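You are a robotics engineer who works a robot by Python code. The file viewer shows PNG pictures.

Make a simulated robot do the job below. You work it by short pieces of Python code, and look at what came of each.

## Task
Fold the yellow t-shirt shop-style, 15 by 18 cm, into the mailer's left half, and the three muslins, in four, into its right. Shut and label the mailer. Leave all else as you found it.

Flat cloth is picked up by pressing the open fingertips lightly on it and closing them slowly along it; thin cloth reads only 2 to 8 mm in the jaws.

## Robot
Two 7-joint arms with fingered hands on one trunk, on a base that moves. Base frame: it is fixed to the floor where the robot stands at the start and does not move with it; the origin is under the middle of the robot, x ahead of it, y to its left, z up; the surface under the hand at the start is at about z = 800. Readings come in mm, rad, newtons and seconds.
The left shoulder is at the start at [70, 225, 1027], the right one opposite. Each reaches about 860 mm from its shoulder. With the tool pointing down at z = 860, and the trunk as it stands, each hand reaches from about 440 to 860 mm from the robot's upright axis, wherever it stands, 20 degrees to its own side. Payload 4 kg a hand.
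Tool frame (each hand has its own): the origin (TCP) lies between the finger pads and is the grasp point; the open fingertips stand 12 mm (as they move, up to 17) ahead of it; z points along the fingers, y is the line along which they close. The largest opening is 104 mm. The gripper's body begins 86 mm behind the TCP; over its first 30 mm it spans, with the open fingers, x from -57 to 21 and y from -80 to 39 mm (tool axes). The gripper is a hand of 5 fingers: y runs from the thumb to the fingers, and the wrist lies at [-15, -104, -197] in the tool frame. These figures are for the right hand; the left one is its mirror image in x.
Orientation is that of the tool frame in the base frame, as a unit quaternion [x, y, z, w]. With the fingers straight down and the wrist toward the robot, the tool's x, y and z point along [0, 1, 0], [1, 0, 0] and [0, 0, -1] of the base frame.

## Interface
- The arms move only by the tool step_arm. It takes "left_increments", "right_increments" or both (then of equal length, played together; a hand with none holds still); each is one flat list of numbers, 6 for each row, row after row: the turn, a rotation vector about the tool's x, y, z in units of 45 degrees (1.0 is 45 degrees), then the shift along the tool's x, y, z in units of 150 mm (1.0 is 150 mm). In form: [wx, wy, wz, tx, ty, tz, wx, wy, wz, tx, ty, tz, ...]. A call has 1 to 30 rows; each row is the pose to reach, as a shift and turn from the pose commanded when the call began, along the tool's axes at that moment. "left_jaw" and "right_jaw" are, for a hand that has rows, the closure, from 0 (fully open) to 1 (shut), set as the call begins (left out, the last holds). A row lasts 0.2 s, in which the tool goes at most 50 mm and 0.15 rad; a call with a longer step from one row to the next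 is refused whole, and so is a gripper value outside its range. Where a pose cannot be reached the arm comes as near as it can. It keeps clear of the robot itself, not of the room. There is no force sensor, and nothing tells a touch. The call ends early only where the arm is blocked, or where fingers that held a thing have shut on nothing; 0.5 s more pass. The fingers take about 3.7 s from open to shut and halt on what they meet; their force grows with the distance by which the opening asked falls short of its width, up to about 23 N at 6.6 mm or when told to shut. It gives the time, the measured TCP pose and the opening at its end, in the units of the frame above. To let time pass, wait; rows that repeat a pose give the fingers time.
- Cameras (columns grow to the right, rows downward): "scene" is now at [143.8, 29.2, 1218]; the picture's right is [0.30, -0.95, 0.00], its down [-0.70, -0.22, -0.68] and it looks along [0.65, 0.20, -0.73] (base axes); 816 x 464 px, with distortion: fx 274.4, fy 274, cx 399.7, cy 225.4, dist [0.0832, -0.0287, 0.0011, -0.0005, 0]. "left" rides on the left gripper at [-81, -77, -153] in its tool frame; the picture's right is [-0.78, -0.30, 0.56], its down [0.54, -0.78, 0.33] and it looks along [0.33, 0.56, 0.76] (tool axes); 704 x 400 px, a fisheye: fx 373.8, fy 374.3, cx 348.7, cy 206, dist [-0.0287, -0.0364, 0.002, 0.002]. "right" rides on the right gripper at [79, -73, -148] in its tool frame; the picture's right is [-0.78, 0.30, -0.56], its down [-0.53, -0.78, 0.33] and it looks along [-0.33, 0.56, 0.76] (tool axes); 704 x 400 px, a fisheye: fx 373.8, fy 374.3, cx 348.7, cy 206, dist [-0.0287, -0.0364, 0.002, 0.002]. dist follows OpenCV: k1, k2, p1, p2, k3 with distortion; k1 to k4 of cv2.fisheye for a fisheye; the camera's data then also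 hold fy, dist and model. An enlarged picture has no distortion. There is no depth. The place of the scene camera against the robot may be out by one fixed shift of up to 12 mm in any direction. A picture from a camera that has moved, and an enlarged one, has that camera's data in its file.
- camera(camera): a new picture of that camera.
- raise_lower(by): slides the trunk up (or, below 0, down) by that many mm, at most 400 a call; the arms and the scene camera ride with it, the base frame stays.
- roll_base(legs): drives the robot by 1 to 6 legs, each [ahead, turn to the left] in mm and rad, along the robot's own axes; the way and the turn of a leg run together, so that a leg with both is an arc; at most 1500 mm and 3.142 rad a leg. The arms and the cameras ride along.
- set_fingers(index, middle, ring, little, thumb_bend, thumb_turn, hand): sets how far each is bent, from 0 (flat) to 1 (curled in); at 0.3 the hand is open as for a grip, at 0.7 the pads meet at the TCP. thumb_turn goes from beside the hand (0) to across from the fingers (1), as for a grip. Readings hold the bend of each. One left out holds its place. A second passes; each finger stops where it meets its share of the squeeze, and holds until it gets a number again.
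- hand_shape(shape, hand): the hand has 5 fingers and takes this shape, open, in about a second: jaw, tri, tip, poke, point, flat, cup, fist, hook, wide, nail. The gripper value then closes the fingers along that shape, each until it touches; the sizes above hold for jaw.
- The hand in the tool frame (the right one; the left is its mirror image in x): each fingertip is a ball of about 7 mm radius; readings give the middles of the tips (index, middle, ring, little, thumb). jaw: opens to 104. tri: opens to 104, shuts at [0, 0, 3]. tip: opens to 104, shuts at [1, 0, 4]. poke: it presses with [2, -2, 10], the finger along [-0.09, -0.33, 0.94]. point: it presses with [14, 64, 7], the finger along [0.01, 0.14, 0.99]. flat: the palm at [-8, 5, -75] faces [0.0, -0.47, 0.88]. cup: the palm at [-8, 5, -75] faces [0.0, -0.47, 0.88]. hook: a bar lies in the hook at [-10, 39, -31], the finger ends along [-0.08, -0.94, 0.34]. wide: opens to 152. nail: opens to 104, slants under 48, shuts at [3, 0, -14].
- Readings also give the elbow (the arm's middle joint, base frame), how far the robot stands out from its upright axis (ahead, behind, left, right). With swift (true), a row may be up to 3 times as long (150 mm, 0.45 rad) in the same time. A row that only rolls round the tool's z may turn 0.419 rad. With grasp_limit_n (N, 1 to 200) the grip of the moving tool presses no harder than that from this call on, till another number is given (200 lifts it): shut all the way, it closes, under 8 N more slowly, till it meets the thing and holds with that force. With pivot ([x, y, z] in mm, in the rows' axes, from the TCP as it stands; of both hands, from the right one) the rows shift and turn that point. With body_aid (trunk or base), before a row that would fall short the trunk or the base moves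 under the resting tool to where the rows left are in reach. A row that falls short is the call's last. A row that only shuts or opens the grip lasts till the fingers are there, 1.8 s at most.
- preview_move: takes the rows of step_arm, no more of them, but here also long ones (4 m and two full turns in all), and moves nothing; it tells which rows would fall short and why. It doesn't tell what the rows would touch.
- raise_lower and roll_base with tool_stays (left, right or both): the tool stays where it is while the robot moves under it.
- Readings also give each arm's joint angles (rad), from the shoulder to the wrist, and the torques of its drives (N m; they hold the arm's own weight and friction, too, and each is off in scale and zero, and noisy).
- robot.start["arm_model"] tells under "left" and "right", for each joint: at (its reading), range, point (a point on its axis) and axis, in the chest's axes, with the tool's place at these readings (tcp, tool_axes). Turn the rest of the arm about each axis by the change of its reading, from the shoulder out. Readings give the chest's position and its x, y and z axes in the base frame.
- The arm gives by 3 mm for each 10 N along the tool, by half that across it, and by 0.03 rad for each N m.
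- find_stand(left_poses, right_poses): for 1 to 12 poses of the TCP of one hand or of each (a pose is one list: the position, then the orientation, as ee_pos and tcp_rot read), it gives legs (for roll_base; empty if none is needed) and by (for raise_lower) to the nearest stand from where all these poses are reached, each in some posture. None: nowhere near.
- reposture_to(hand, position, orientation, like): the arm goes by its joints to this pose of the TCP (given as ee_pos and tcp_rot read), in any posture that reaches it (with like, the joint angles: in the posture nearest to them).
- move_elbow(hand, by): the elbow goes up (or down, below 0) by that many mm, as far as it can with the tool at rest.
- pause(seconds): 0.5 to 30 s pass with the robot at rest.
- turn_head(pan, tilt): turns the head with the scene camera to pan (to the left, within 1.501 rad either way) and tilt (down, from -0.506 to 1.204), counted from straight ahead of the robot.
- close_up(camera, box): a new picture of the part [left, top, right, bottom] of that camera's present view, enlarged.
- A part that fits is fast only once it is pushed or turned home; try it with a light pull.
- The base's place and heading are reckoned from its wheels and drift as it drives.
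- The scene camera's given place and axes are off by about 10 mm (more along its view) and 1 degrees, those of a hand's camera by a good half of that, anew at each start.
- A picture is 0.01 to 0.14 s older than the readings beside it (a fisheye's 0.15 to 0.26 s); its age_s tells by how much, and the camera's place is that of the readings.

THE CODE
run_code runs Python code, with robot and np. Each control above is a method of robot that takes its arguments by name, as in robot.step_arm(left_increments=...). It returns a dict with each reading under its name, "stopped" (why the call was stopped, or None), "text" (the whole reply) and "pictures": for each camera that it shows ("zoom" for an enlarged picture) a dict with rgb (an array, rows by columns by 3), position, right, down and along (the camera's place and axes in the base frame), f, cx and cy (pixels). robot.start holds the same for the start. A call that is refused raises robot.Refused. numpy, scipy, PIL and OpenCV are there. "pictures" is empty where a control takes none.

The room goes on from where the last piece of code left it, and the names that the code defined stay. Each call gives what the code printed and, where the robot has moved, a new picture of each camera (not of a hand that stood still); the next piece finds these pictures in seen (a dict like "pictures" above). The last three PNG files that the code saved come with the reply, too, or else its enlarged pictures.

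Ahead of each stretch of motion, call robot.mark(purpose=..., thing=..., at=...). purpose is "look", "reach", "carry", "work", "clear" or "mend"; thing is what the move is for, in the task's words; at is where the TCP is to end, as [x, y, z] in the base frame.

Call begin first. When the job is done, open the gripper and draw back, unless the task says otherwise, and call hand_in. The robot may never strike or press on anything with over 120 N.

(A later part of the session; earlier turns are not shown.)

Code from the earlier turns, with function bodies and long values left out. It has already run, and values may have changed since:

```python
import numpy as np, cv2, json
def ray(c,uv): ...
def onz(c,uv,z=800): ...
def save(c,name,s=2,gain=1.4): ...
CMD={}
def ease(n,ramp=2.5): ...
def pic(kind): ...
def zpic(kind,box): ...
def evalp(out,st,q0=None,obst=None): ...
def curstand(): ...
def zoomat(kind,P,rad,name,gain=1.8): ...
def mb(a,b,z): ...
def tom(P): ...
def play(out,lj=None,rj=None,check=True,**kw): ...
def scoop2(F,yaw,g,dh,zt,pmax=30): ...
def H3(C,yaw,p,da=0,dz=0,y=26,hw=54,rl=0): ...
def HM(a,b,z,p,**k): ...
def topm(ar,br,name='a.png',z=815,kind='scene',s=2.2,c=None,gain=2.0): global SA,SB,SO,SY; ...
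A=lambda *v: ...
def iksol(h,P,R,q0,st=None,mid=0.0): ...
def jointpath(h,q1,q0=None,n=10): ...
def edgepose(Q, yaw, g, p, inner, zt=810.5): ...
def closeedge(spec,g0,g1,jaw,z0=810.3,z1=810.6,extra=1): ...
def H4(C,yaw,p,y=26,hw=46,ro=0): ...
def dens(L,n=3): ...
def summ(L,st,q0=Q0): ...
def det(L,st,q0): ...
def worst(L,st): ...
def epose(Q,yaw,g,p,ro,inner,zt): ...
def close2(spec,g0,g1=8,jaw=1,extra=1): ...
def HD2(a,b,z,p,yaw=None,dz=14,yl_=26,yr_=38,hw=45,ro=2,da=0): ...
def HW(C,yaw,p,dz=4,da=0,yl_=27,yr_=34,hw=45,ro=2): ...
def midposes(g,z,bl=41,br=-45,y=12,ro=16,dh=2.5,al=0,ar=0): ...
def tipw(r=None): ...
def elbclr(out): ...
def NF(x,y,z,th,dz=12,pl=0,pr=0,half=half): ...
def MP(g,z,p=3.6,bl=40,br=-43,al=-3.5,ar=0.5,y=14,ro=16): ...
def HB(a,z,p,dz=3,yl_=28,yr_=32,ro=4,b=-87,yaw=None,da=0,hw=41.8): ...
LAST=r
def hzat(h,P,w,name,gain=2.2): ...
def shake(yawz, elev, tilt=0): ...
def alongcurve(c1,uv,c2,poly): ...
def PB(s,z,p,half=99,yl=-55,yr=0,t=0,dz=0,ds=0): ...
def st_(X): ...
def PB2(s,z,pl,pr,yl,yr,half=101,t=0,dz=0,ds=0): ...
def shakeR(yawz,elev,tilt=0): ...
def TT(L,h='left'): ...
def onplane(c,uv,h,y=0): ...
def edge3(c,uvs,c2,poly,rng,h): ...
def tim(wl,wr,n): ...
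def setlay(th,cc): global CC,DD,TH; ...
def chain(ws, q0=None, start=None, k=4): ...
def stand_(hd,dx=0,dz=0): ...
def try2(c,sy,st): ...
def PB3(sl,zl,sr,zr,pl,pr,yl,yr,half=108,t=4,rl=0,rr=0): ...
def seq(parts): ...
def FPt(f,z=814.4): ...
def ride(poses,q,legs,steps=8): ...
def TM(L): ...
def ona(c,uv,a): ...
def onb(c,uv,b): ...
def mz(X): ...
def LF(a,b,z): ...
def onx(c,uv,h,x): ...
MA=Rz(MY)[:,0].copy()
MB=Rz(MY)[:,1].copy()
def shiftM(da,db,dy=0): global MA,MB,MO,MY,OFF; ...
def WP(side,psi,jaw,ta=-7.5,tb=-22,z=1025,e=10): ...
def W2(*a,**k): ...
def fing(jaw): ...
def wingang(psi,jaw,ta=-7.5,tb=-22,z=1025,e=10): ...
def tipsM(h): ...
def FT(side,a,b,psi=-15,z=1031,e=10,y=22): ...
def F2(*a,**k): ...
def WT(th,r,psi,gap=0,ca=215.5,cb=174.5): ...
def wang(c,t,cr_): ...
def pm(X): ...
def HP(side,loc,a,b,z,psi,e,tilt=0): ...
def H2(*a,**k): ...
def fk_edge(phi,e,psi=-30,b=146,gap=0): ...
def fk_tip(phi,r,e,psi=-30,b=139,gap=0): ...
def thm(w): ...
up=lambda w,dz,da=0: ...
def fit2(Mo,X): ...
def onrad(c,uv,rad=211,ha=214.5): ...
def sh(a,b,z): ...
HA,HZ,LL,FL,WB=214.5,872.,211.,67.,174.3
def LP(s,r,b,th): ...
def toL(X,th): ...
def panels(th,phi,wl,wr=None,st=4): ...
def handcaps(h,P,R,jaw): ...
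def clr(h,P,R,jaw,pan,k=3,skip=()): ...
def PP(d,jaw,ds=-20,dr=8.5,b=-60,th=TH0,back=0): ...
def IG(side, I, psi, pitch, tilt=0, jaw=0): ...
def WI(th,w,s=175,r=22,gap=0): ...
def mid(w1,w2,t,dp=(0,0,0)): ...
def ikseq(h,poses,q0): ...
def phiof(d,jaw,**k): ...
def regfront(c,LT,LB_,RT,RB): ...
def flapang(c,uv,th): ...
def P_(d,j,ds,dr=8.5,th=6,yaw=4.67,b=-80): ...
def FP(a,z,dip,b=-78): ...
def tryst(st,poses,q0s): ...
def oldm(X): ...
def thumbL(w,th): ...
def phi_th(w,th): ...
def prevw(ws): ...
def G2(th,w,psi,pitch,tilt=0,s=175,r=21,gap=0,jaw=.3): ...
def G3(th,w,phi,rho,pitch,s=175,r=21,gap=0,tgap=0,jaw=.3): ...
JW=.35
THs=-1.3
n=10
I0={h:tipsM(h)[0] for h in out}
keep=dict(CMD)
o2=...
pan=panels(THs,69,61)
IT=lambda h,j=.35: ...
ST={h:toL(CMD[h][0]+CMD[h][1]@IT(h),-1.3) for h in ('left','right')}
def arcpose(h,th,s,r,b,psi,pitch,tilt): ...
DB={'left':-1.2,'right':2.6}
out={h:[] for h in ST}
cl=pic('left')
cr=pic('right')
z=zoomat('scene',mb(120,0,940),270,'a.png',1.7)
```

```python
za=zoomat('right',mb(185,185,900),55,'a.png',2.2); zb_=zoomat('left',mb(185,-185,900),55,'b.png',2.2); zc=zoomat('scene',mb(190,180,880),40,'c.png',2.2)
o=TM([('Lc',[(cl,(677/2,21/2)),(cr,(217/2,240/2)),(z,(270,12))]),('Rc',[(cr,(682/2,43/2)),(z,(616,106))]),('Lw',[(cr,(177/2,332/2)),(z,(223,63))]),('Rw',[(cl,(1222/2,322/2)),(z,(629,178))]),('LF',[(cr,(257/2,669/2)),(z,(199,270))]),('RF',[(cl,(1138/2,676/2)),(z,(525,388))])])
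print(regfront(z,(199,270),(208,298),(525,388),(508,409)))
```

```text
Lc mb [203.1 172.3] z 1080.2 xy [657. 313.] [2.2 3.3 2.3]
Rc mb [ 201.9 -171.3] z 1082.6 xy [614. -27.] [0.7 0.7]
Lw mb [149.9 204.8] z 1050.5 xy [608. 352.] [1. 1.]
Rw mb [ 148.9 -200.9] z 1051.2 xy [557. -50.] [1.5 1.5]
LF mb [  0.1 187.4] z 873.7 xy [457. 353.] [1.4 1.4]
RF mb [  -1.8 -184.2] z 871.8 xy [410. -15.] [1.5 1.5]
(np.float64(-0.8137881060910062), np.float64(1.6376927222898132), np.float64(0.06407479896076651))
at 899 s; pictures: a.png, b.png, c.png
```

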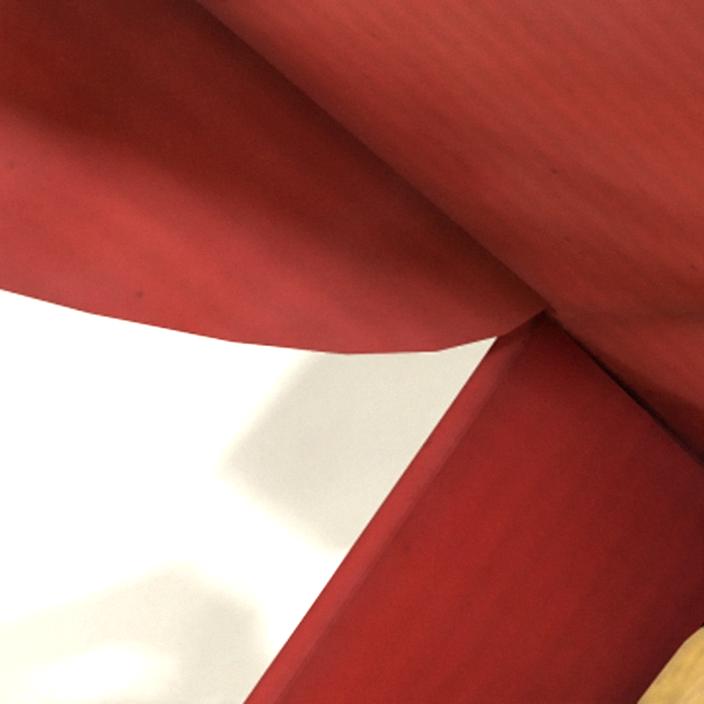

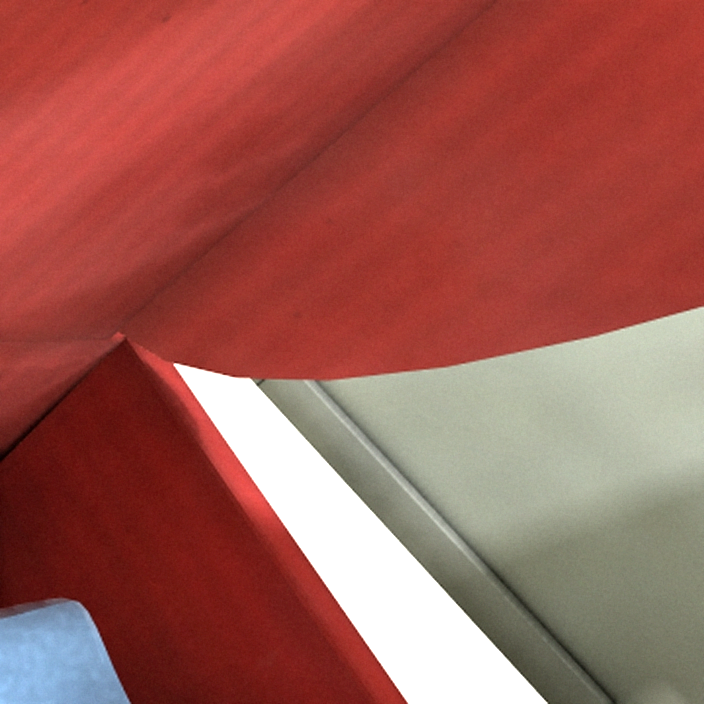

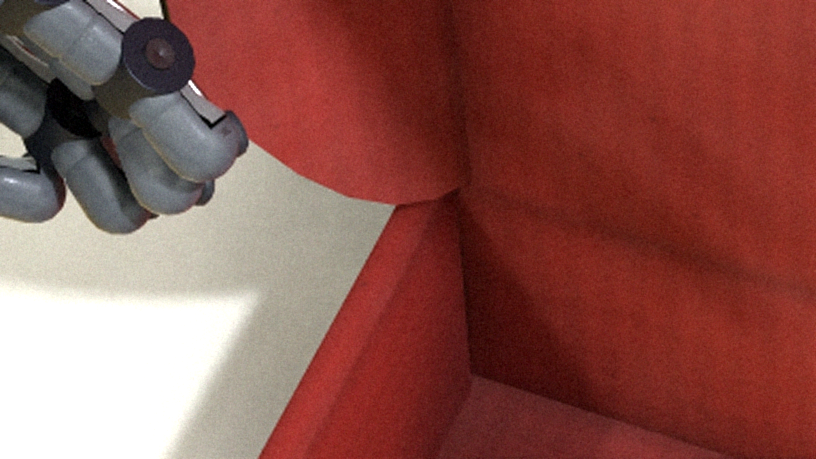

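```python
shiftM(-.8,1,0)
def onwing(c,uv,sg,th,w,wb=172.3):
    p=np.radians(w); O=LP(0,0,sg*wb,th); e1=LP(1,0,sg*wb,th)-O; e2=LP(0,np.sin(p),sg*(wb+np.cos(p)),th)-O; n=np.cross(e1,e2); v=ray(c,uv)[0]; q=np.array(c['position']); X=q+v*((O-q)@n)/(v@n); return ((X-O)@e1).round(1),((X-O)@e2).round(1)
print([onwing(za,uv,1,3.2,59) for uv in ((547,309),(508,333),(437,351),(345,354),(232,341),(90,313),(0,289))])
print([onwing(zc,uv,1,3.2,59) for uv in ((465,186),(440,199),(398,205),(350,196),(300,175),(250,140))])
print([onwing(zb_,uv,-1,3.2,62) for uv in ((120,333),(170,361),(250,378),(335,380),(450,366),(590,337),(700,308))])
for nm,c,uvs in (('za',za,((547,309),(500,400),(300,680),(497,338),(247,700))),('zb',zb_,((127,340),(240,500),(375,690),(174,364),(405,700))),('zc',zc,((455,192),(400,275),(300,450),(396,207),(260,457)))):
    print(nm,[pm(onz(c,uv,872))[:2] for uv in uvs])
print(pm(onz(zc,(472,376),803)),pm(onz(zc,(440,450),803)))
TM([('hingeL',[(za,(547,311)),(zc,(461,190))])])
```

```text
[(np.float64(5.0), np.float64(4.4)), (np.float64(6.9), np.float64(12.7)), (np.float64(14.4), np.float64(23.8)), (np.float64(27.0), np.float64(34.6)), (np.float64(44.2), np.float64(44.8)), (np.float64(66.1), np.float64(55.3)), (np.float64(80.1), np.float64(60.6))]
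[(np.float64(0.9), np.float64(4.1)), (np.float64(1.9), np.float64(10.6)), (np.float64(8.7), np.float64(21.0)), (np.float64(21.5), np.float64(32.0)), (np.float64(38.1), np.float64(42.6)), (np.float64(58.1), np.float64(52.1))]
[(np.float64(0.9), np.float64(5.2)), (np.float64(4.0), np.float64(15.2)), (np.float64(13.0), np.float64(26.8)), (np.float64(24.6), np.float64(36.4)), (np.float64(41.9), np.float64(46.4)), (np.float64(63.3), np.float64(56.1)), (np.float64(79.8), np.float64(62.5))]
za [array([214.3, 182.4]), array([191.3, 177.8]), array([127.1, 180.3]), array([206.8, 191.6]), array([122. , 191.2])]
zb [array([ 208.6, -176.5]), array([ 170.5, -177.3]), array([ 129. , -178.5]), array([ 202.5, -185.2]), array([ 126.4, -184.6])]
zc [array([209.2, 176. ]), array([184.2, 178. ]), array([134.9, 179. ]), array([200.8, 186.3]), array([130.3, 186. ])]
[210.4 176.5 803. ] [188.6 175.  803. ]
hingeL mb [208.6 173.6] z 876.4 xy [662. 315.] [1.3 1.3]
at 899 s; pictures: none, as the robot has not moved
```

```python
WB=173.3; JR=.5
def CG(th,w=97,gam=45,beta=30,pitch=20,out_=0,lift=0,rad=0,jaw=JR):
    t=np.radians(th); S=-MA*np.sin(t)+np.array([0,0,np.cos(t)]); Rn=-MA*np.cos(t)-np.array([0,0,np.sin(t)]); In=MB
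    g,be,p=np.radians([gam,beta,pitch]); u=S*np.sin(g)-Rn*np.cos(g); y=u*np.cos(be)+In*np.sin(be); z0=In*np.cos(be)-u*np.sin(be); x0=np.cross(y,z0)
    z=z0*np.cos(p)-x0*np.sin(p); R=np.stack([np.cross(y,z),y,z],1)
    G=np.array([-2.5,59.2-52*jaw,3.7]); T=np.array([0,-60.2+52*jaw,3.]); X=LP(LL+2.7+rad,-2.8,0,th); P=X-R@G
    rT=toL(P+R@T,th)[1]; wr_=np.radians(w); o=WB+(rT*np.cos(wr_)+8.5)/np.sin(wr_)
    P=P+In*(-o-out_-toL(P+R@T,th)[2])+u*lift
    return (P,R)
def LG(th,w=97,s=160,r=38,gap=0,psi=-72,pitch=30): return IG('left',WI(th,w,s,r,gap),psi,pitch,0,JW)
def tipsL(h,w,jaw,th):
    c=handcaps(h,*w,jaw); return {k:toL(c[k][0],th).round(1) for k in ('indtip','midtip','ringtip','thtip')}
print(tipsL('right',CG(3.2),JR,3.2))
for th,pi in ((3.2,20),(30,12),(62,0)): print(th,clr('right',*CG(th,pitch=pi),JR,panels(th,78,97),7),clr('left',*LG(th),JW,panels(th,78,97),3))
print(clr('right',*CG(3.2,out_=45,lift=8),JR,panels(3.2,69,60),3),clr('right',*CG(3.2,out_=22,lift=8),JR,panels(3.2,69,65),4))
ws=[(LG(3.2,60,gap=12),CG(3.2,out_=45,lift=8)),(LG(3.2),CG(3.2)),(LG(20),CG(20,pitch=15)),(LG(40),CG(40,pitch=8)),(LG(62),CG(62,pitch=0))]
print(prevw(ws)[:300])
for i,h in enumerate(('left','right')): print(h); ikseq(h,[w[i] for w in ws],LAST[h+'_joint angles'])
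```

```text
{'indtip': array([ 218.8,    3.5, -140.8]), 'midtip': array([ 209.5,   -9.8, -145.8]), 'ringtip': array([ 202.9,  -23.4, -153.3]), 'thtip': array([ 174.2,   40.4, -176.9])}
3.2 [(-1.5, 'indtip-flap'), (0.1, 'indtip-lid'), (0.1, 'thtip-wingR'), (1.4, 'midtip-lid'), (1.6, 'midtip-flap'), (2.3, 'mid3-flap'), (2.4, 'mid3-lid')] [(0.2, 'indtip-wingL'), (5.6, 'ind3-wingL'), (8.5, 'midtip-wingL')]
30 [(-0.8, 'indtip-flap'), (0.1, 'thtip-wingR'), (0.5, 'indtip-lid'), (1.4, 'midtip-flap'), (1.4, 'midtip-lid'), (2.6, 'mid3-lid'), (2.7, 'ind3-flap')] [(0.2, 'indtip-wingL'), (5.3, 'ind3-wingL'), (9.5, 'midtip-wingL')]
62 [(-0.0, 'indtip-flap'), (0.1, 'thtip-wingR'), (0.8, 'midtip-lid'), (1.1, 'indtip-lid'), (1.3, 'midtip-flap'), (2.8, 'ind3-flap'), (3.1, 'ind3-lid')] [(0.3, 'indtip-wingL'), (5.1, 'ind3-wingL'), (8.4, 'thtip-flap')]
[(9.9, 'indtip-lid'), (13.7, 'indtip-flap'), (15.2, 'midtip-lid')] [(0.3, 'thtip-wingR'), (4.9, 'indtip-flap'), (5.2, 'indtip-lid'), (5.2, 'th2-wingR')]
every row is in reach
left fingertips at the last pose, as now bent (base frame): [[509.0, 337.0, 914.0], [508.0, 345.0, 899.0], [507.0, 357.0, 887.0], [503.0, 374.0, 880.0], [428.0, 325.0, 909.0]]
right fingertips at the last pose, as now bent (base frame): [[434.0, 29.0, 979.0], [450.0, 27.0, 984.
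left
    [ 1.17  0.84 -1.79  1.32  0.35  0.28  2.17] 0 0.0 elb [ 215.  589. 1281.]
    [ 1.09  0.87 -1.7   1.46  0.38  0.17  2.08] 0 0.0 elb [ 202.  593. 1270.]
    [ 0.93  0.95 -1.57  1.56  0.39  0.15  1.96] 0 0.0 elb [ 164.  605. 1252.]
    [ 0.7   0.98 -1.42  1.57  0.39  0.19  1.83] 0 0.0 elb [ 130.  605. 1226.]
    [ 0.53  0.92 -1.34  1.44  0.39  0.29  1.73] 0 0.0 elb [ 114.  589. 1193.]
right
    [ 0.26  0.79 -0.32  1.39 -0.77  0.89  2.04] 0 0.0 elb [ 232. -334. 1153.]
    [ 0.29  0.74 -0.39  1.43 -0.82  0.79  2.07] 0 0.0 elb [ 239. -319. 1143.]
    [ 0.09  0.67 -0.25  1.53 -0.76  0.88  1.71] 0 0.0 elb [ 191. -312. 1118.]
    [-0.03  0.57 -0.18  1.49 -0.76  1.09  1.3 ] 0 0.0 elb [ 156. -292. 1097.]
    [-0.03  0.5  -0.2   1.31 -0.84  1.33  0.87] 0 0.0 elb [ 150. -271. 1084.]
at 899 s; pictures: scene
```

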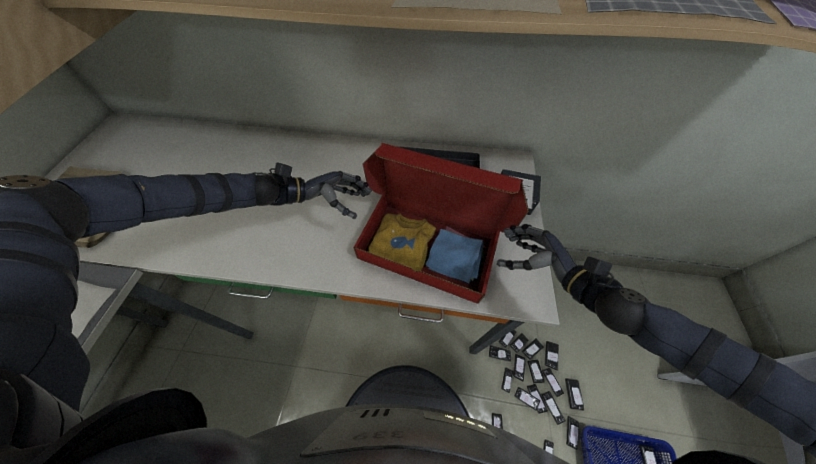

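```python
L0=CMD['left']; R0=CMD['right']; LW=LG(3.2,60,gap=10); RW=CG(3.2,out_=42,lift=8)
C1=tim([mid(L0,LW,.25,(-6,32,0)),mid(L0,LW,.7,(-4,22,0)),LW],[mid(R0,RW,.25,(-8,-45,0)),mid(R0,RW,.7,(-2,-42,4)),RW],12)
pan=panels(3.2,69,59); print([clr('right',*w,min(JR,JW+.05*i),pan,1)[0] for i,w in enumerate(C1['right'])]); print([clr('left',*w,JW,pan,1)[0] for i,w in enumerate(C1['left'])])
assert min(clr('right',*w,min(JR,JW+.05*i),pan,1)[0][0] for i,w in enumerate(C1['right']))>4 and min(clr('left',*w,JW,pan,1)[0][0] for w in C1['left'])>4
robot.mark(purpose='mend',thing='mailer lid',at=list(RW[0]))
play(C1,rj=JR,tips_=True)
cs=pic('scene'); cl=pic('left'); cr=pic('right'); zR=zoomat('scene',mb(190,-180,1060),60,'a.png',2.0); zy=zpic('right',[230,150,450,370]); save(zy,'b.png',1,2.0); save(cl,'c.png',2,1.4)
```

```text
[(23.6, 'ind2-wingR'), (21.0, 'ind2-wingR'), (19.7, 'indtip-wingR'), (18.1, 'indtip-wingR'), (12.7, 'indtip-wingR'), (11.5, 'indtip-wingR'), (18.0, 'indtip-wingR'), (24.1, 'indtip-wingR'), (24.0, 'indtip-wingR'), (17.7, 'indtip-lid'), (9.5, 'indtip-lid'), (8.1, 'indtip-lid')]
[(28.2, 'ind2-wingL'), (25.5, 'ind2-wingL'), (22.7, 'indtip-wingL'), (17.5, 'indtip-wingL'), (11.6, 'indtip-wingL'), (6.9, 'indtip-wingL'), (5.2, 'indtip-wingL'), (7.6, 'indtip-wingL'), (10.0, 'indtip-wingL'), (10.3, 'indtip-wingL'), (9.8, 'indtip-wingL'), (9.7, 'indtip-wingL')]
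t=901.7 stopped=None base=[11.2, 88.6, 0.161] chest z=1376.5
 left: [ 598.4  351.  1027.8] err [0.1 0.1 0.8] rot err 0.4 w=67.5 q=[ 1.17  0.85 -1.79  1.34  0.34  0.26  2.18] elbow=[214.0, 590.0, 1282.0]
    tips [[-5.8, 41.3, 3.3], [11.2, 40.8, 3.8], [27.3, 42.0, -0.3], [41.4, 42.2, -11.7], [0.0, -41.6, 2.1]] bend [0.44, 0.44, 0.44, 0.45, 0.44, 0.99]
 right: [ 597.   -57.3 1074.4] err [0.1 0.3 1. ] rot err 0.4 w=51.8 q=[ 0.26  0.78 -0.31  1.4  -0.78  0.88  2.05] elbow=[232.0, -332.0, 1151.0]
    tips [[6.1, 32.9, 3.8], [-11.5, 32.5, 4.4], [-26.2, 34.6, -0.3], [-42.5, 35.6, -12.1], [0.0, -34.0, 3.1]] bend [0.5, 0.5, 0.5, 0.5, 0.5, 1.0]
  >> left joints allow a turn about the tool's z of: [1.047, -0.698] | right joints allow a turn about the tool's z of: [0.698, -5.236]
at 902 s; pictures: scene, right, left, a.png, b.png, c.png
```

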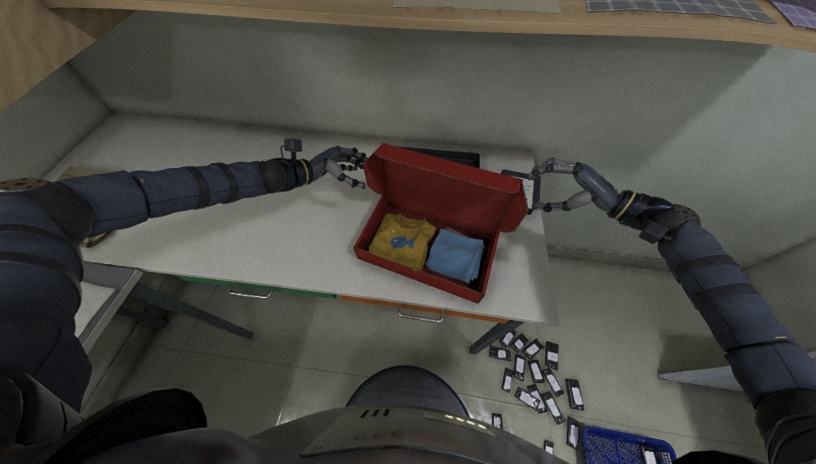

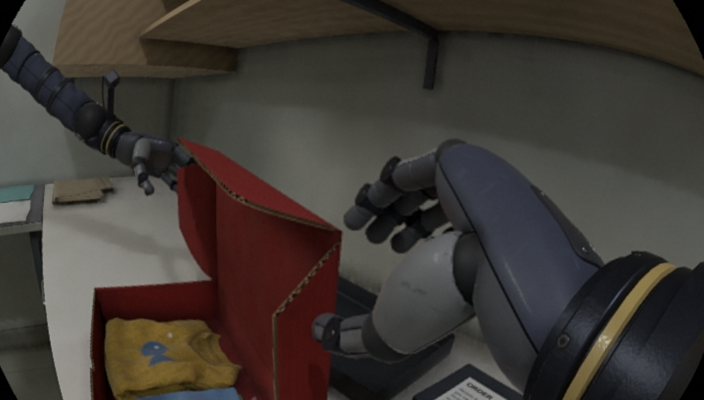

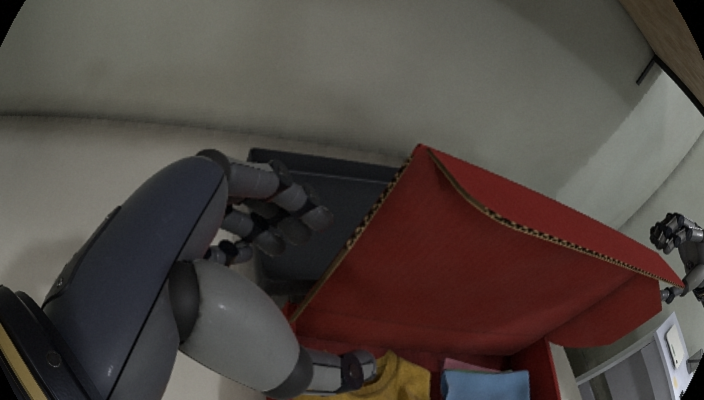

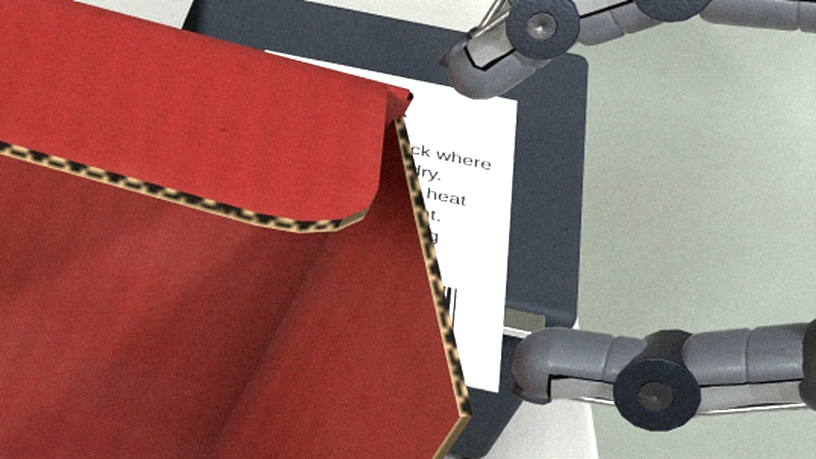

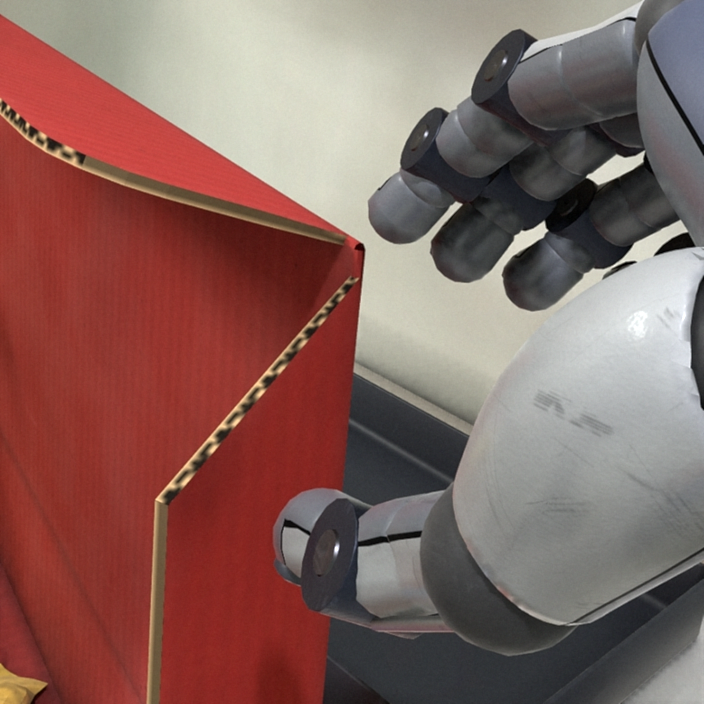

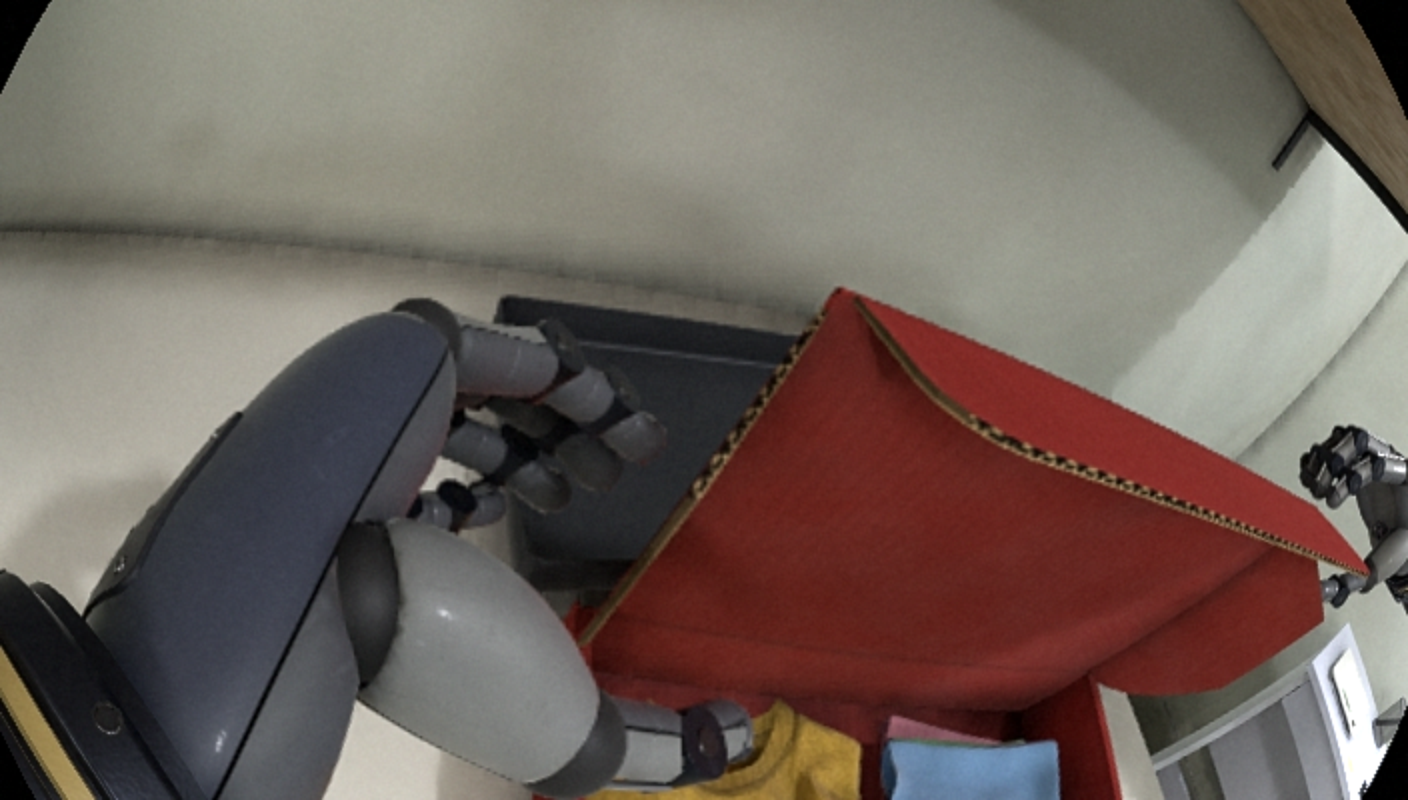

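```python
o=TM([('Rc',[(zy,(358,248)),(zR,(410,96))]),('Rw',[(zy,(161,500)),(zR,(466,415))])]); print(toL(o['Rc'],3.2),toL(onb(zy,(358,248),-172),3.2))
C2=seq([([(LG(3.2,62),CG(3.2,out_=27,lift=7)),(LG(3.2,80),CG(3.2,out_=12,lift=6)),(LG(3.2,95),CG(3.2,out_=1,lift=4)),(LG(3.6,98),CG(3.6,w=98))],10)])
robot.mark(purpose='work',thing='mailer lid wings',at=list(C2['right'][-1][0]))
play(C2,tips_=True)
cs=pic('scene'); cl=pic('left'); cr=pic('right'); z=zoomat('scene',mb(160,0,980),260,'a.png',1.7); zy=zpic('right',[230,150,450,370]); save(zy,'b.png',1,2.0); save(cl,'c.png',2,1.4)
```

```text
Rc mb [ 201.3 -171.5] z 1084.8 xy [612. -27.] [0. 0.]
Rw mb [ 147.7 -202.4] z 1053.6 xy [555. -51.] [0.3 0.3]
[ 213.195    1.269 -171.546] [ 213.369    1.576 -172.   ]
t=904.2 stopped=None base=[11.2, 88.6, 0.161] chest z=1376.5
 left: [ 578.3  322.9 1026.6] err [-0.   1.7  0.8] rot err 0.6 w=69.3 q=[ 1.09  0.88 -1.69  1.48  0.35  0.14  2.11] elbow=[200.0, 594.0, 1270.0]
    tips [[-5.5, 41.6, 4.0], [11.2, 40.8, 3.8], [27.3, 42.0, -0.3], [41.4, 42.2, -11.7], [0.0, -41.6, 2.1]] bend [0.43, 0.44, 0.44, 0.45, 0.44, 0.99]
 right: [ 596.1  -15.3 1069.3] err [ 0.7 -0.9  2. ] rot err 0.1 w=52.1 q=[ 0.29  0.74 -0.38  1.44 -0.83  0.79  2.07] elbow=[238.0, -319.0, 1143.0]
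    tips [[6.1, 32.9, 3.8], [-11.5, 32.5, 4.4], [-26.2, 34.6, -0.3], [-42.5, 35.6, -12.1], [0.0, -34.0, 3.1]] bend [0.5, 0.5, 0.5, 0.5, 0.5, 1.0]
  >> left joints allow a turn about the tool's z of: [1.396, -0.698] | right joints allow a turn about the tool's z of: [0.524, -5.411]
at 904 s; pictures: scene, right, left, a.png, b.png, c.png
```

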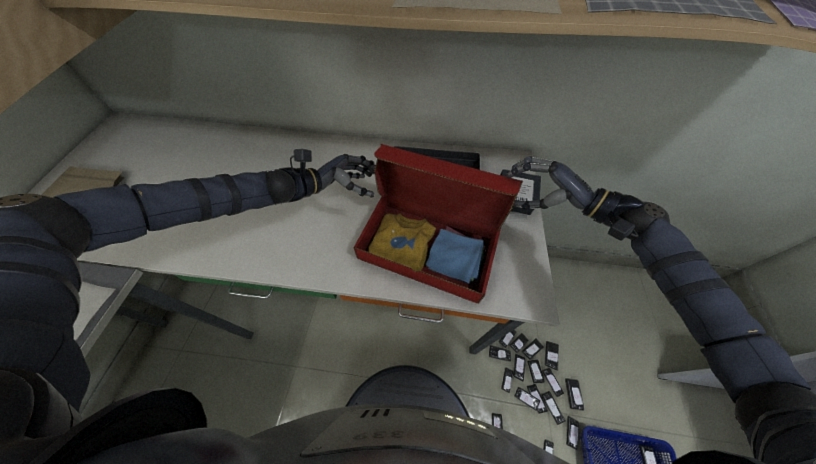

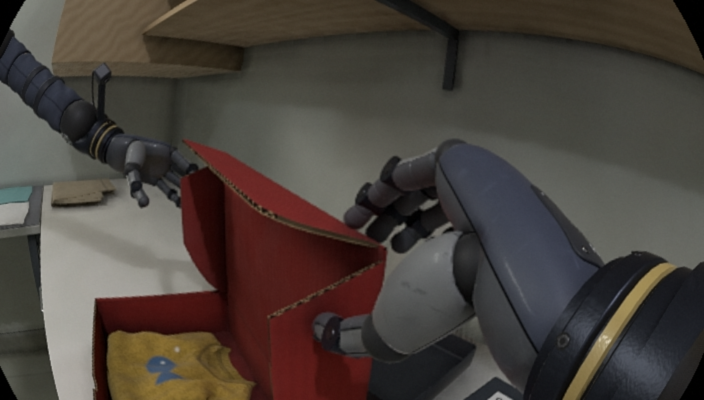

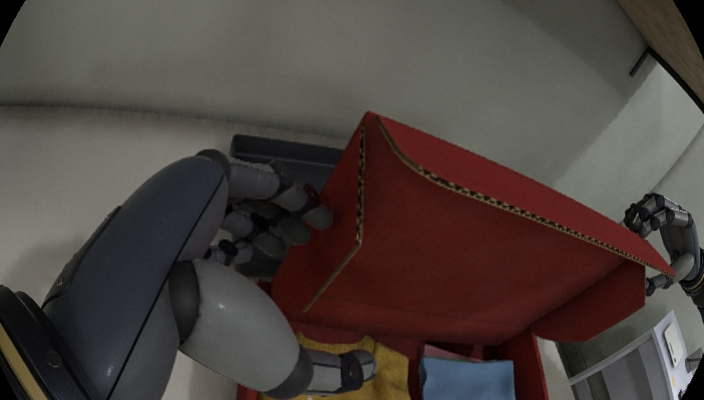

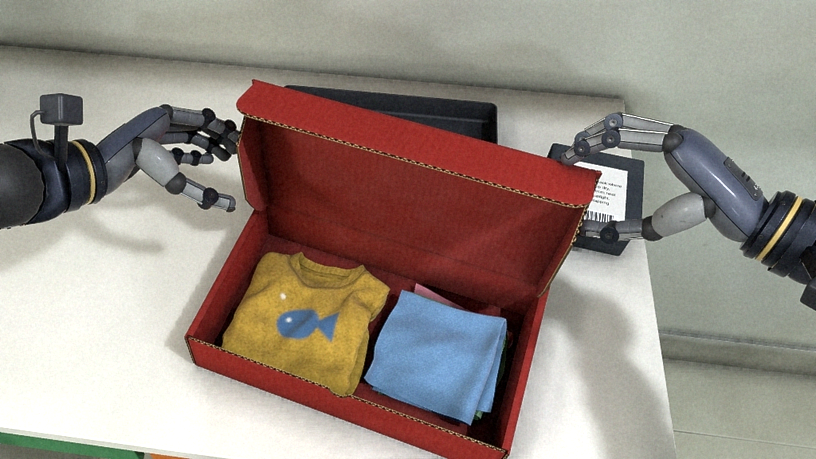

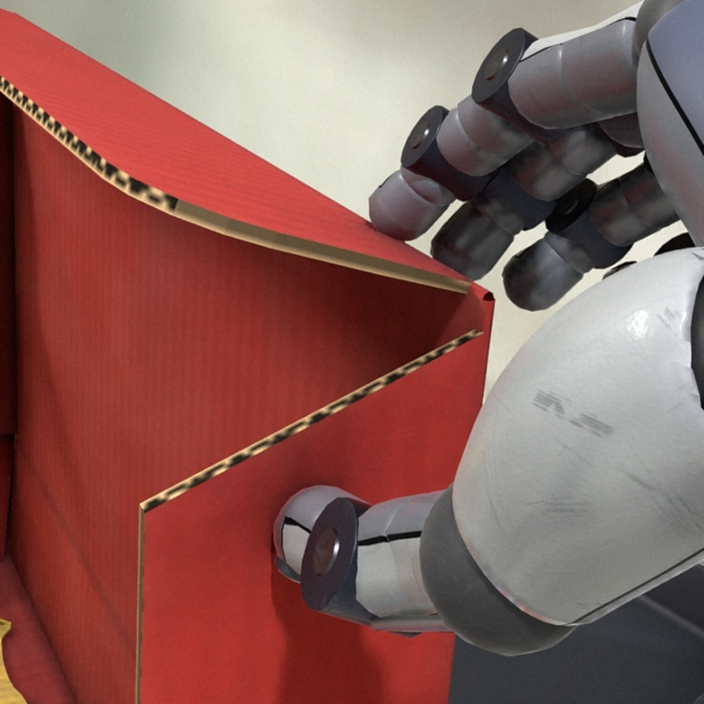

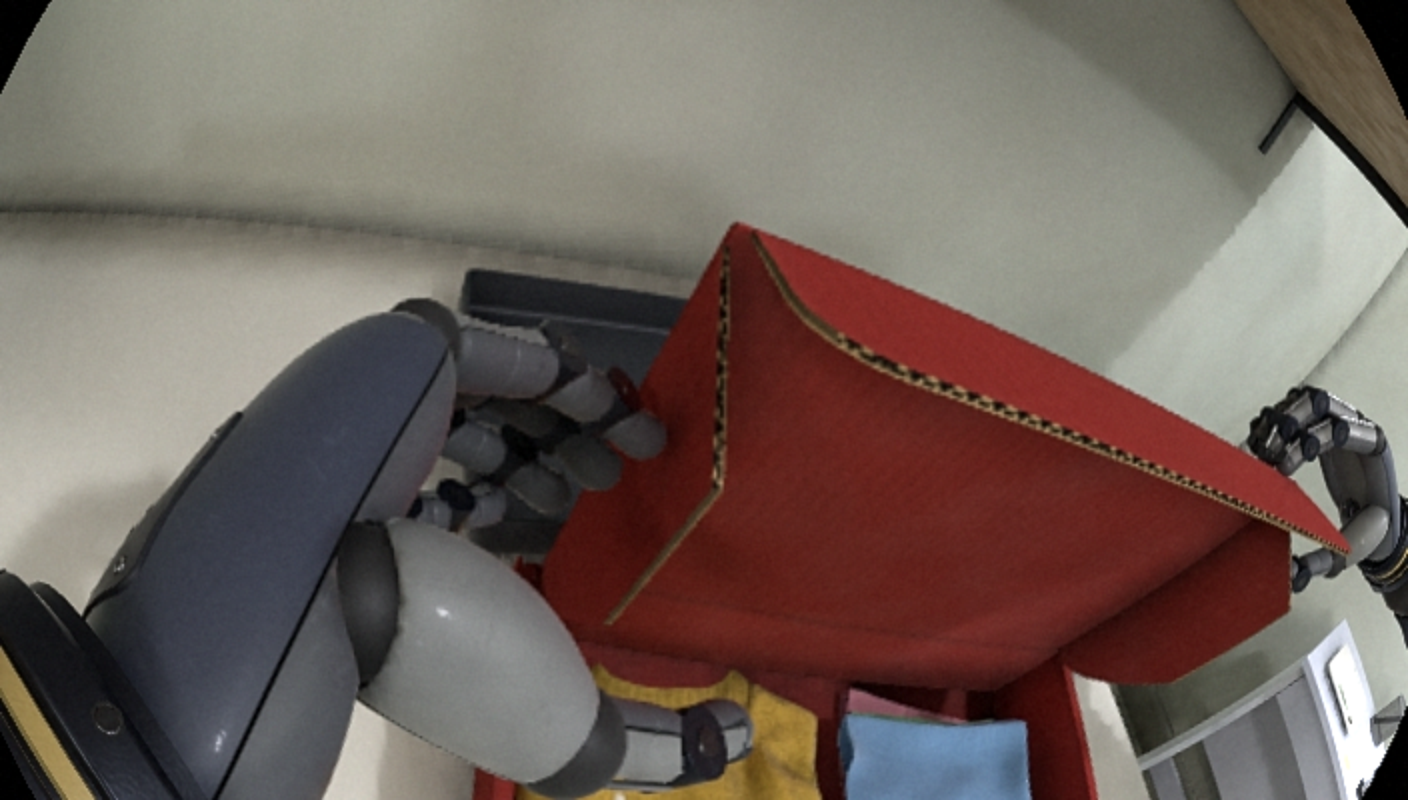

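```python
o=TM([('Lc',[(cl,(737/2,224/2)),(z,(252,81))]),('Rc',[(zy,(488,297)),(z,(601,172))]),('Lw',[(cl,(718/2,488/2)),(cr,(181,178))]),('Rw',[(zy,(142,510)),(cl,(1291/2,608/2))])])
print(pm(onz(cl,(718/2,488/2),1050)),pm(onz(zy,(142,510),1050)))
dl=o['Lw']-o['Lc']; dr=o['Rw']-o['Rc']; print(90-np.degrees(np.arcsin(dl@MB/65)),90+np.degrees(np.arcsin(dr@MB/65)))
```

```text
Lc mb [197.1 173.5] z 1083.2 xy [651. 316.] [0.3 0.3]
Rc mb [ 198.5 -170.7] z 1084.4 xy [610. -25.] [0.5 0.5]
Lw mb [135.6 167.4] z 1052.8 xy [589. 318.] [1.3 1.3]
Rw mb [ 137.  -165.4] z 1051.0 xy [549. -13.] [0.3 0.3]
[ 136.2  166.4 1050. ] [ 137.2 -164.2 1050. ]
95.40197354903621 94.7012119449531
at 904 s; pictures: none, as the robot has not moved
```

```python
def lower(t0,t1,n,w=98.5):
    out={'left':[],'right':[]}
    for t in ease(n):
        th=t0+(t1-t0)*t; out['left'].append(LG(th,w)); out['right'].append(CG(th,w=w,pitch=float(np.interp(th,[3.6,62],[20,4]))))
    return out
robot.mark(purpose='work',thing='mailer lid',at=list(CG(62,pitch=4)[0]))
play(lower(3.6,26,9))
cs=pic('scene'); cl=pic('left'); cr=pic('right'); z=zoomat('scene',mb(120,0,940),260,'a.png',1.7); save(cr,'b.png',2,1.8); save(cl,'c.png',2,1.6)
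```

```text
t=906.5 stopped=None base=[11.2, 88.6, 0.161] chest z=1376.7
 left: [522.1 328.4 996.4] err [-0.4  0.6  1. ] rot err 0.5 w=67.5 q=[ 0.84  0.97 -1.5   1.58  0.35  0.13  1.96] elbow=[150.0, 607.0, 1243.0]
 right: [ 524.7   -5.8 1043. ] err [ 0.4 -0.4  2.4] rot err 0.5 w=53.5 q=[ 0.03  0.62 -0.19  1.55 -0.79  0.92  1.59] elbow=[173.0, -303.0, 1108.0]
  >> left joints allow a turn about the tool's z of: [1.745, -0.873] | right joints allow a turn about the tool's z of: [4.363, -6.283]
at 906 s; pictures: scene, right, left, a.png, b.png, c.png
```

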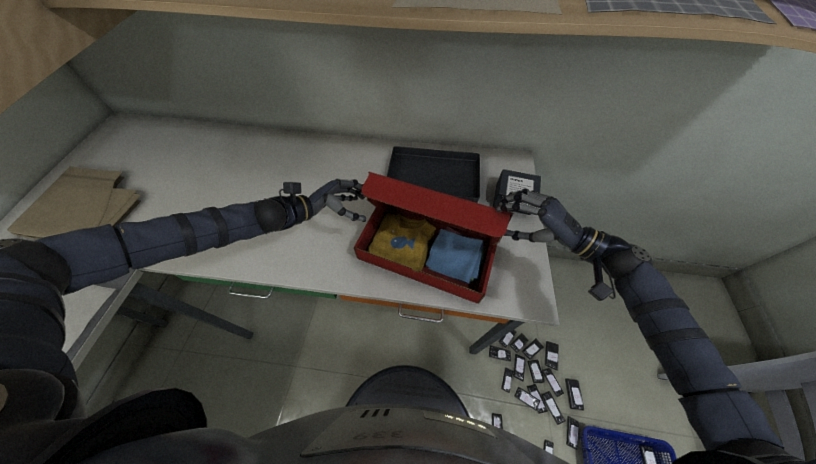

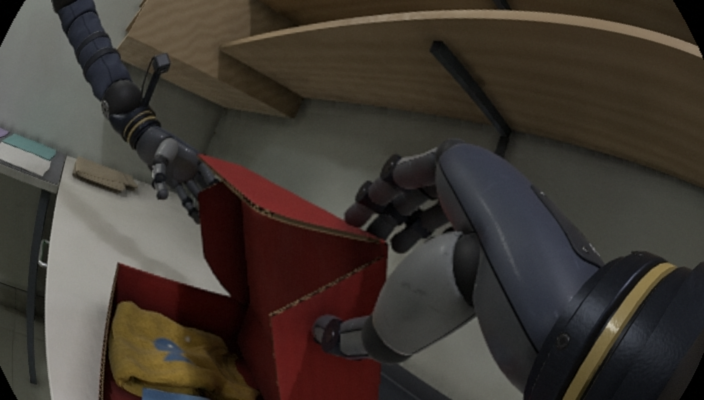

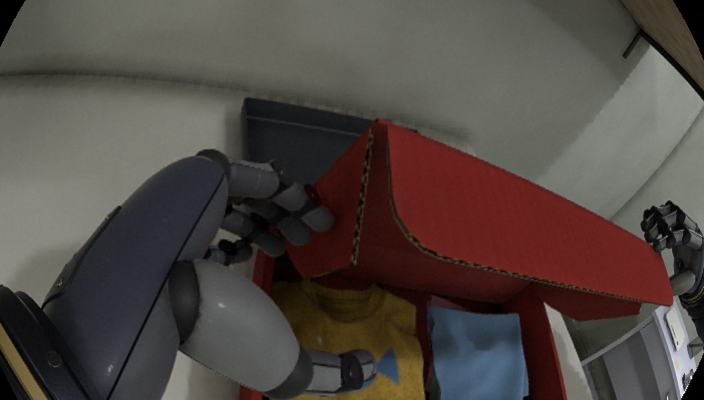

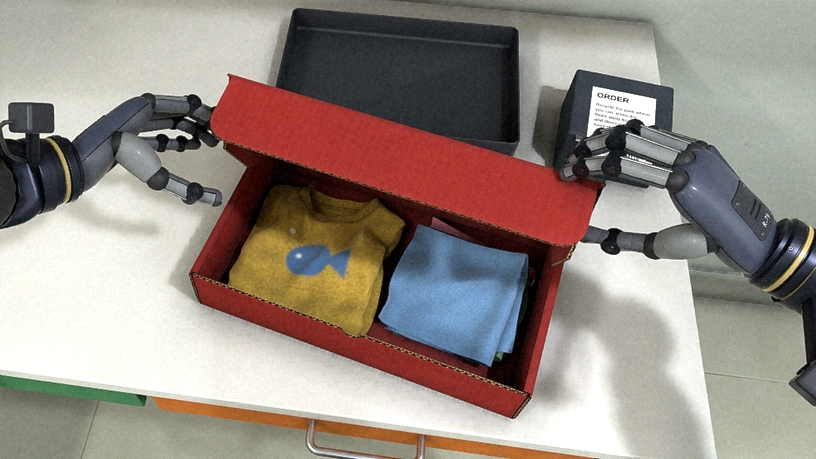

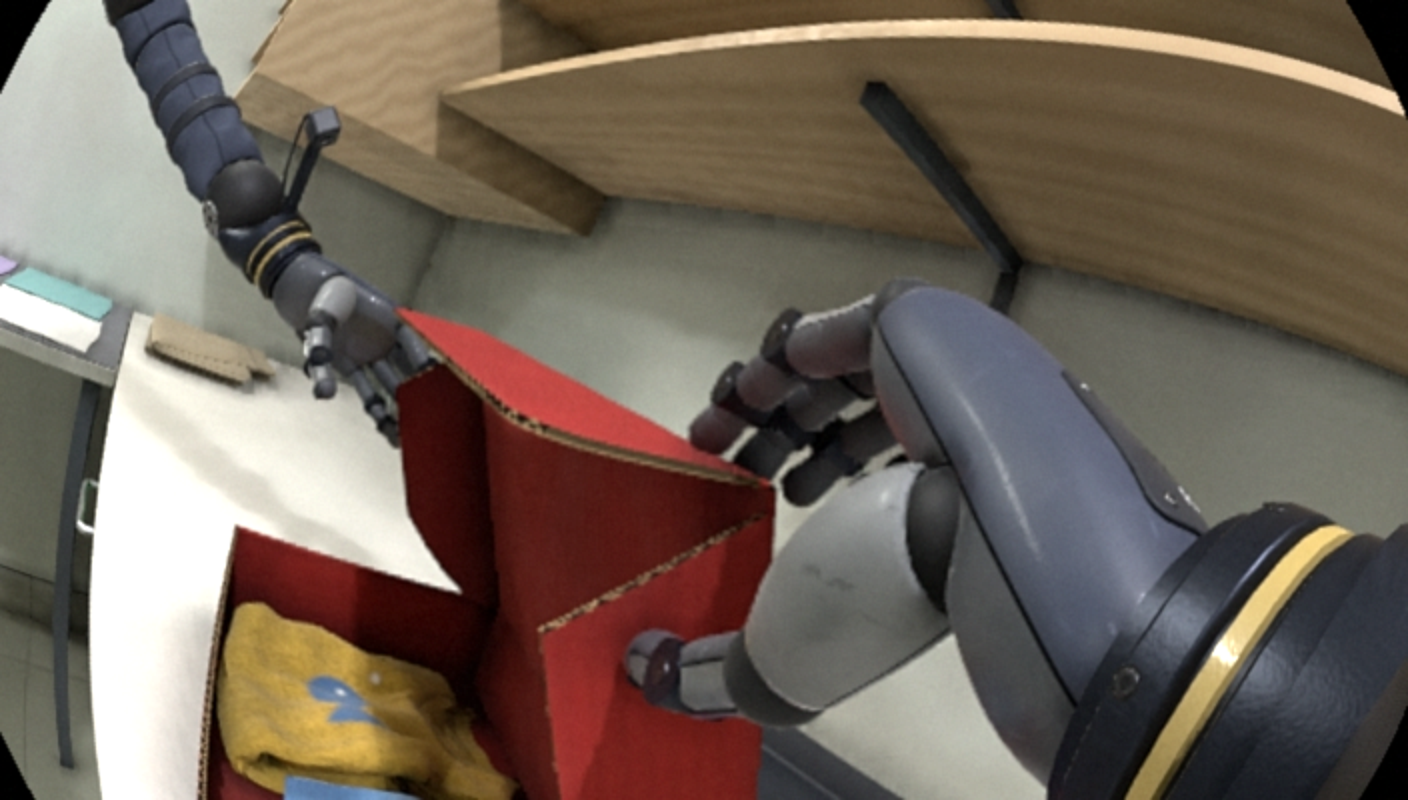

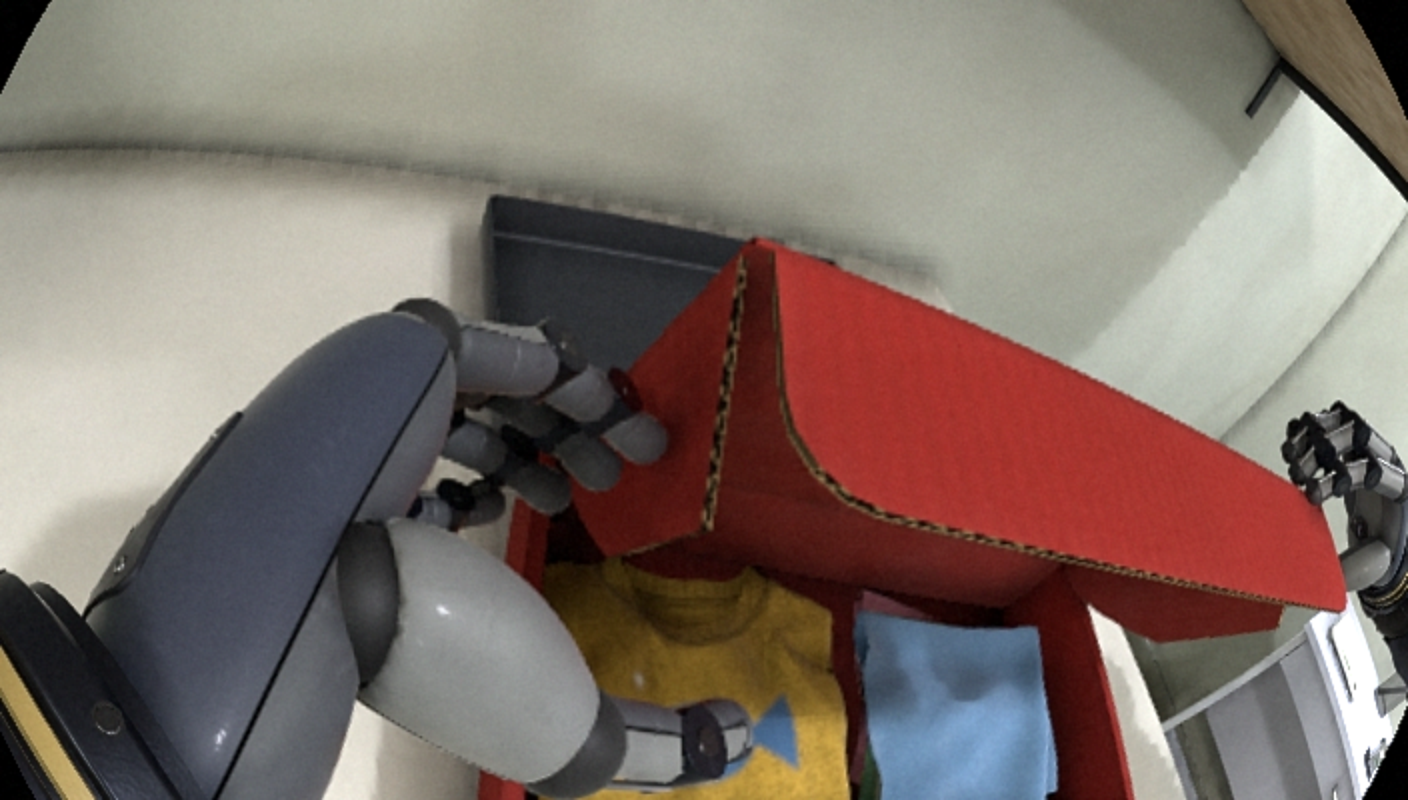

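```python
out={'left':[],'right':[]}
for t in ease(11):
    th=26+38*t; w=float(np.interp(th,[26,45,64],[98.5,97,94])); out['left'].append(LG(th,w,psi=float(np.interp(th,[26,64],[-72,-80])),pitch=float(np.interp(th,[26,64],[30,38])))); out['right'].append(CG(th,w=w,pitch=float(np.interp(th,[3.6,62],[20,4])),rad=float(np.interp(th,[26,45],[0,1.8]))))
print(clr('left',*out['left'][-1],JW,panels(64,72,94),4),clr('right',*out['right'][-1],JR,panels(64,72,94),12)[-5:])
play(out)
cs=pic('scene'); cl=pic('left'); cr=pic('right'); z=zoomat('scene',mb(120,0,880),240,'a.png',1.7); save(cr,'b.png',2,1.8); save(cl,'c.png',2,1.6)
```

```text
[(0.2, 'indtip-wingL'), (4.7, 'ind3-wingL'), (11.3, 'ind2-wingL'), (11.3, 'midtip-wingL')] [(4.2, 'ind3-flap'), (4.9, 'ind3-lid'), (6.6, 'th2-wingR'), (7.3, 'mid2-flap'), (7.4, 'mid2-lid')]
t=909.2 stopped=None base=[11.2, 88.6, 0.161] chest z=1376.4
 left: [467.7 344.5 906.4] err [-0.   0.6  1.5] rot err 0.2 w=68.2 q=[ 0.78  0.94 -1.61  1.43  0.24  0.28  1.86] elbow=[146.0, 599.0, 1226.0]
 right: [441.4   2.4 944. ] err [-0.1  0.8  1.4] rot err 0.4 w=51.4 q=[-0.09  0.45 -0.14  1.34 -0.86  1.32  0.79] elbow=[130.0, -262.0, 1078.0]
  >> left joints allow a turn about the tool's z of: [1.396, -1.047] | right joints allow a turn about the tool's z of: [4.712, -3.316]
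at 909 s; pictures: scene, right, left, a.png, b.png, c.png
```

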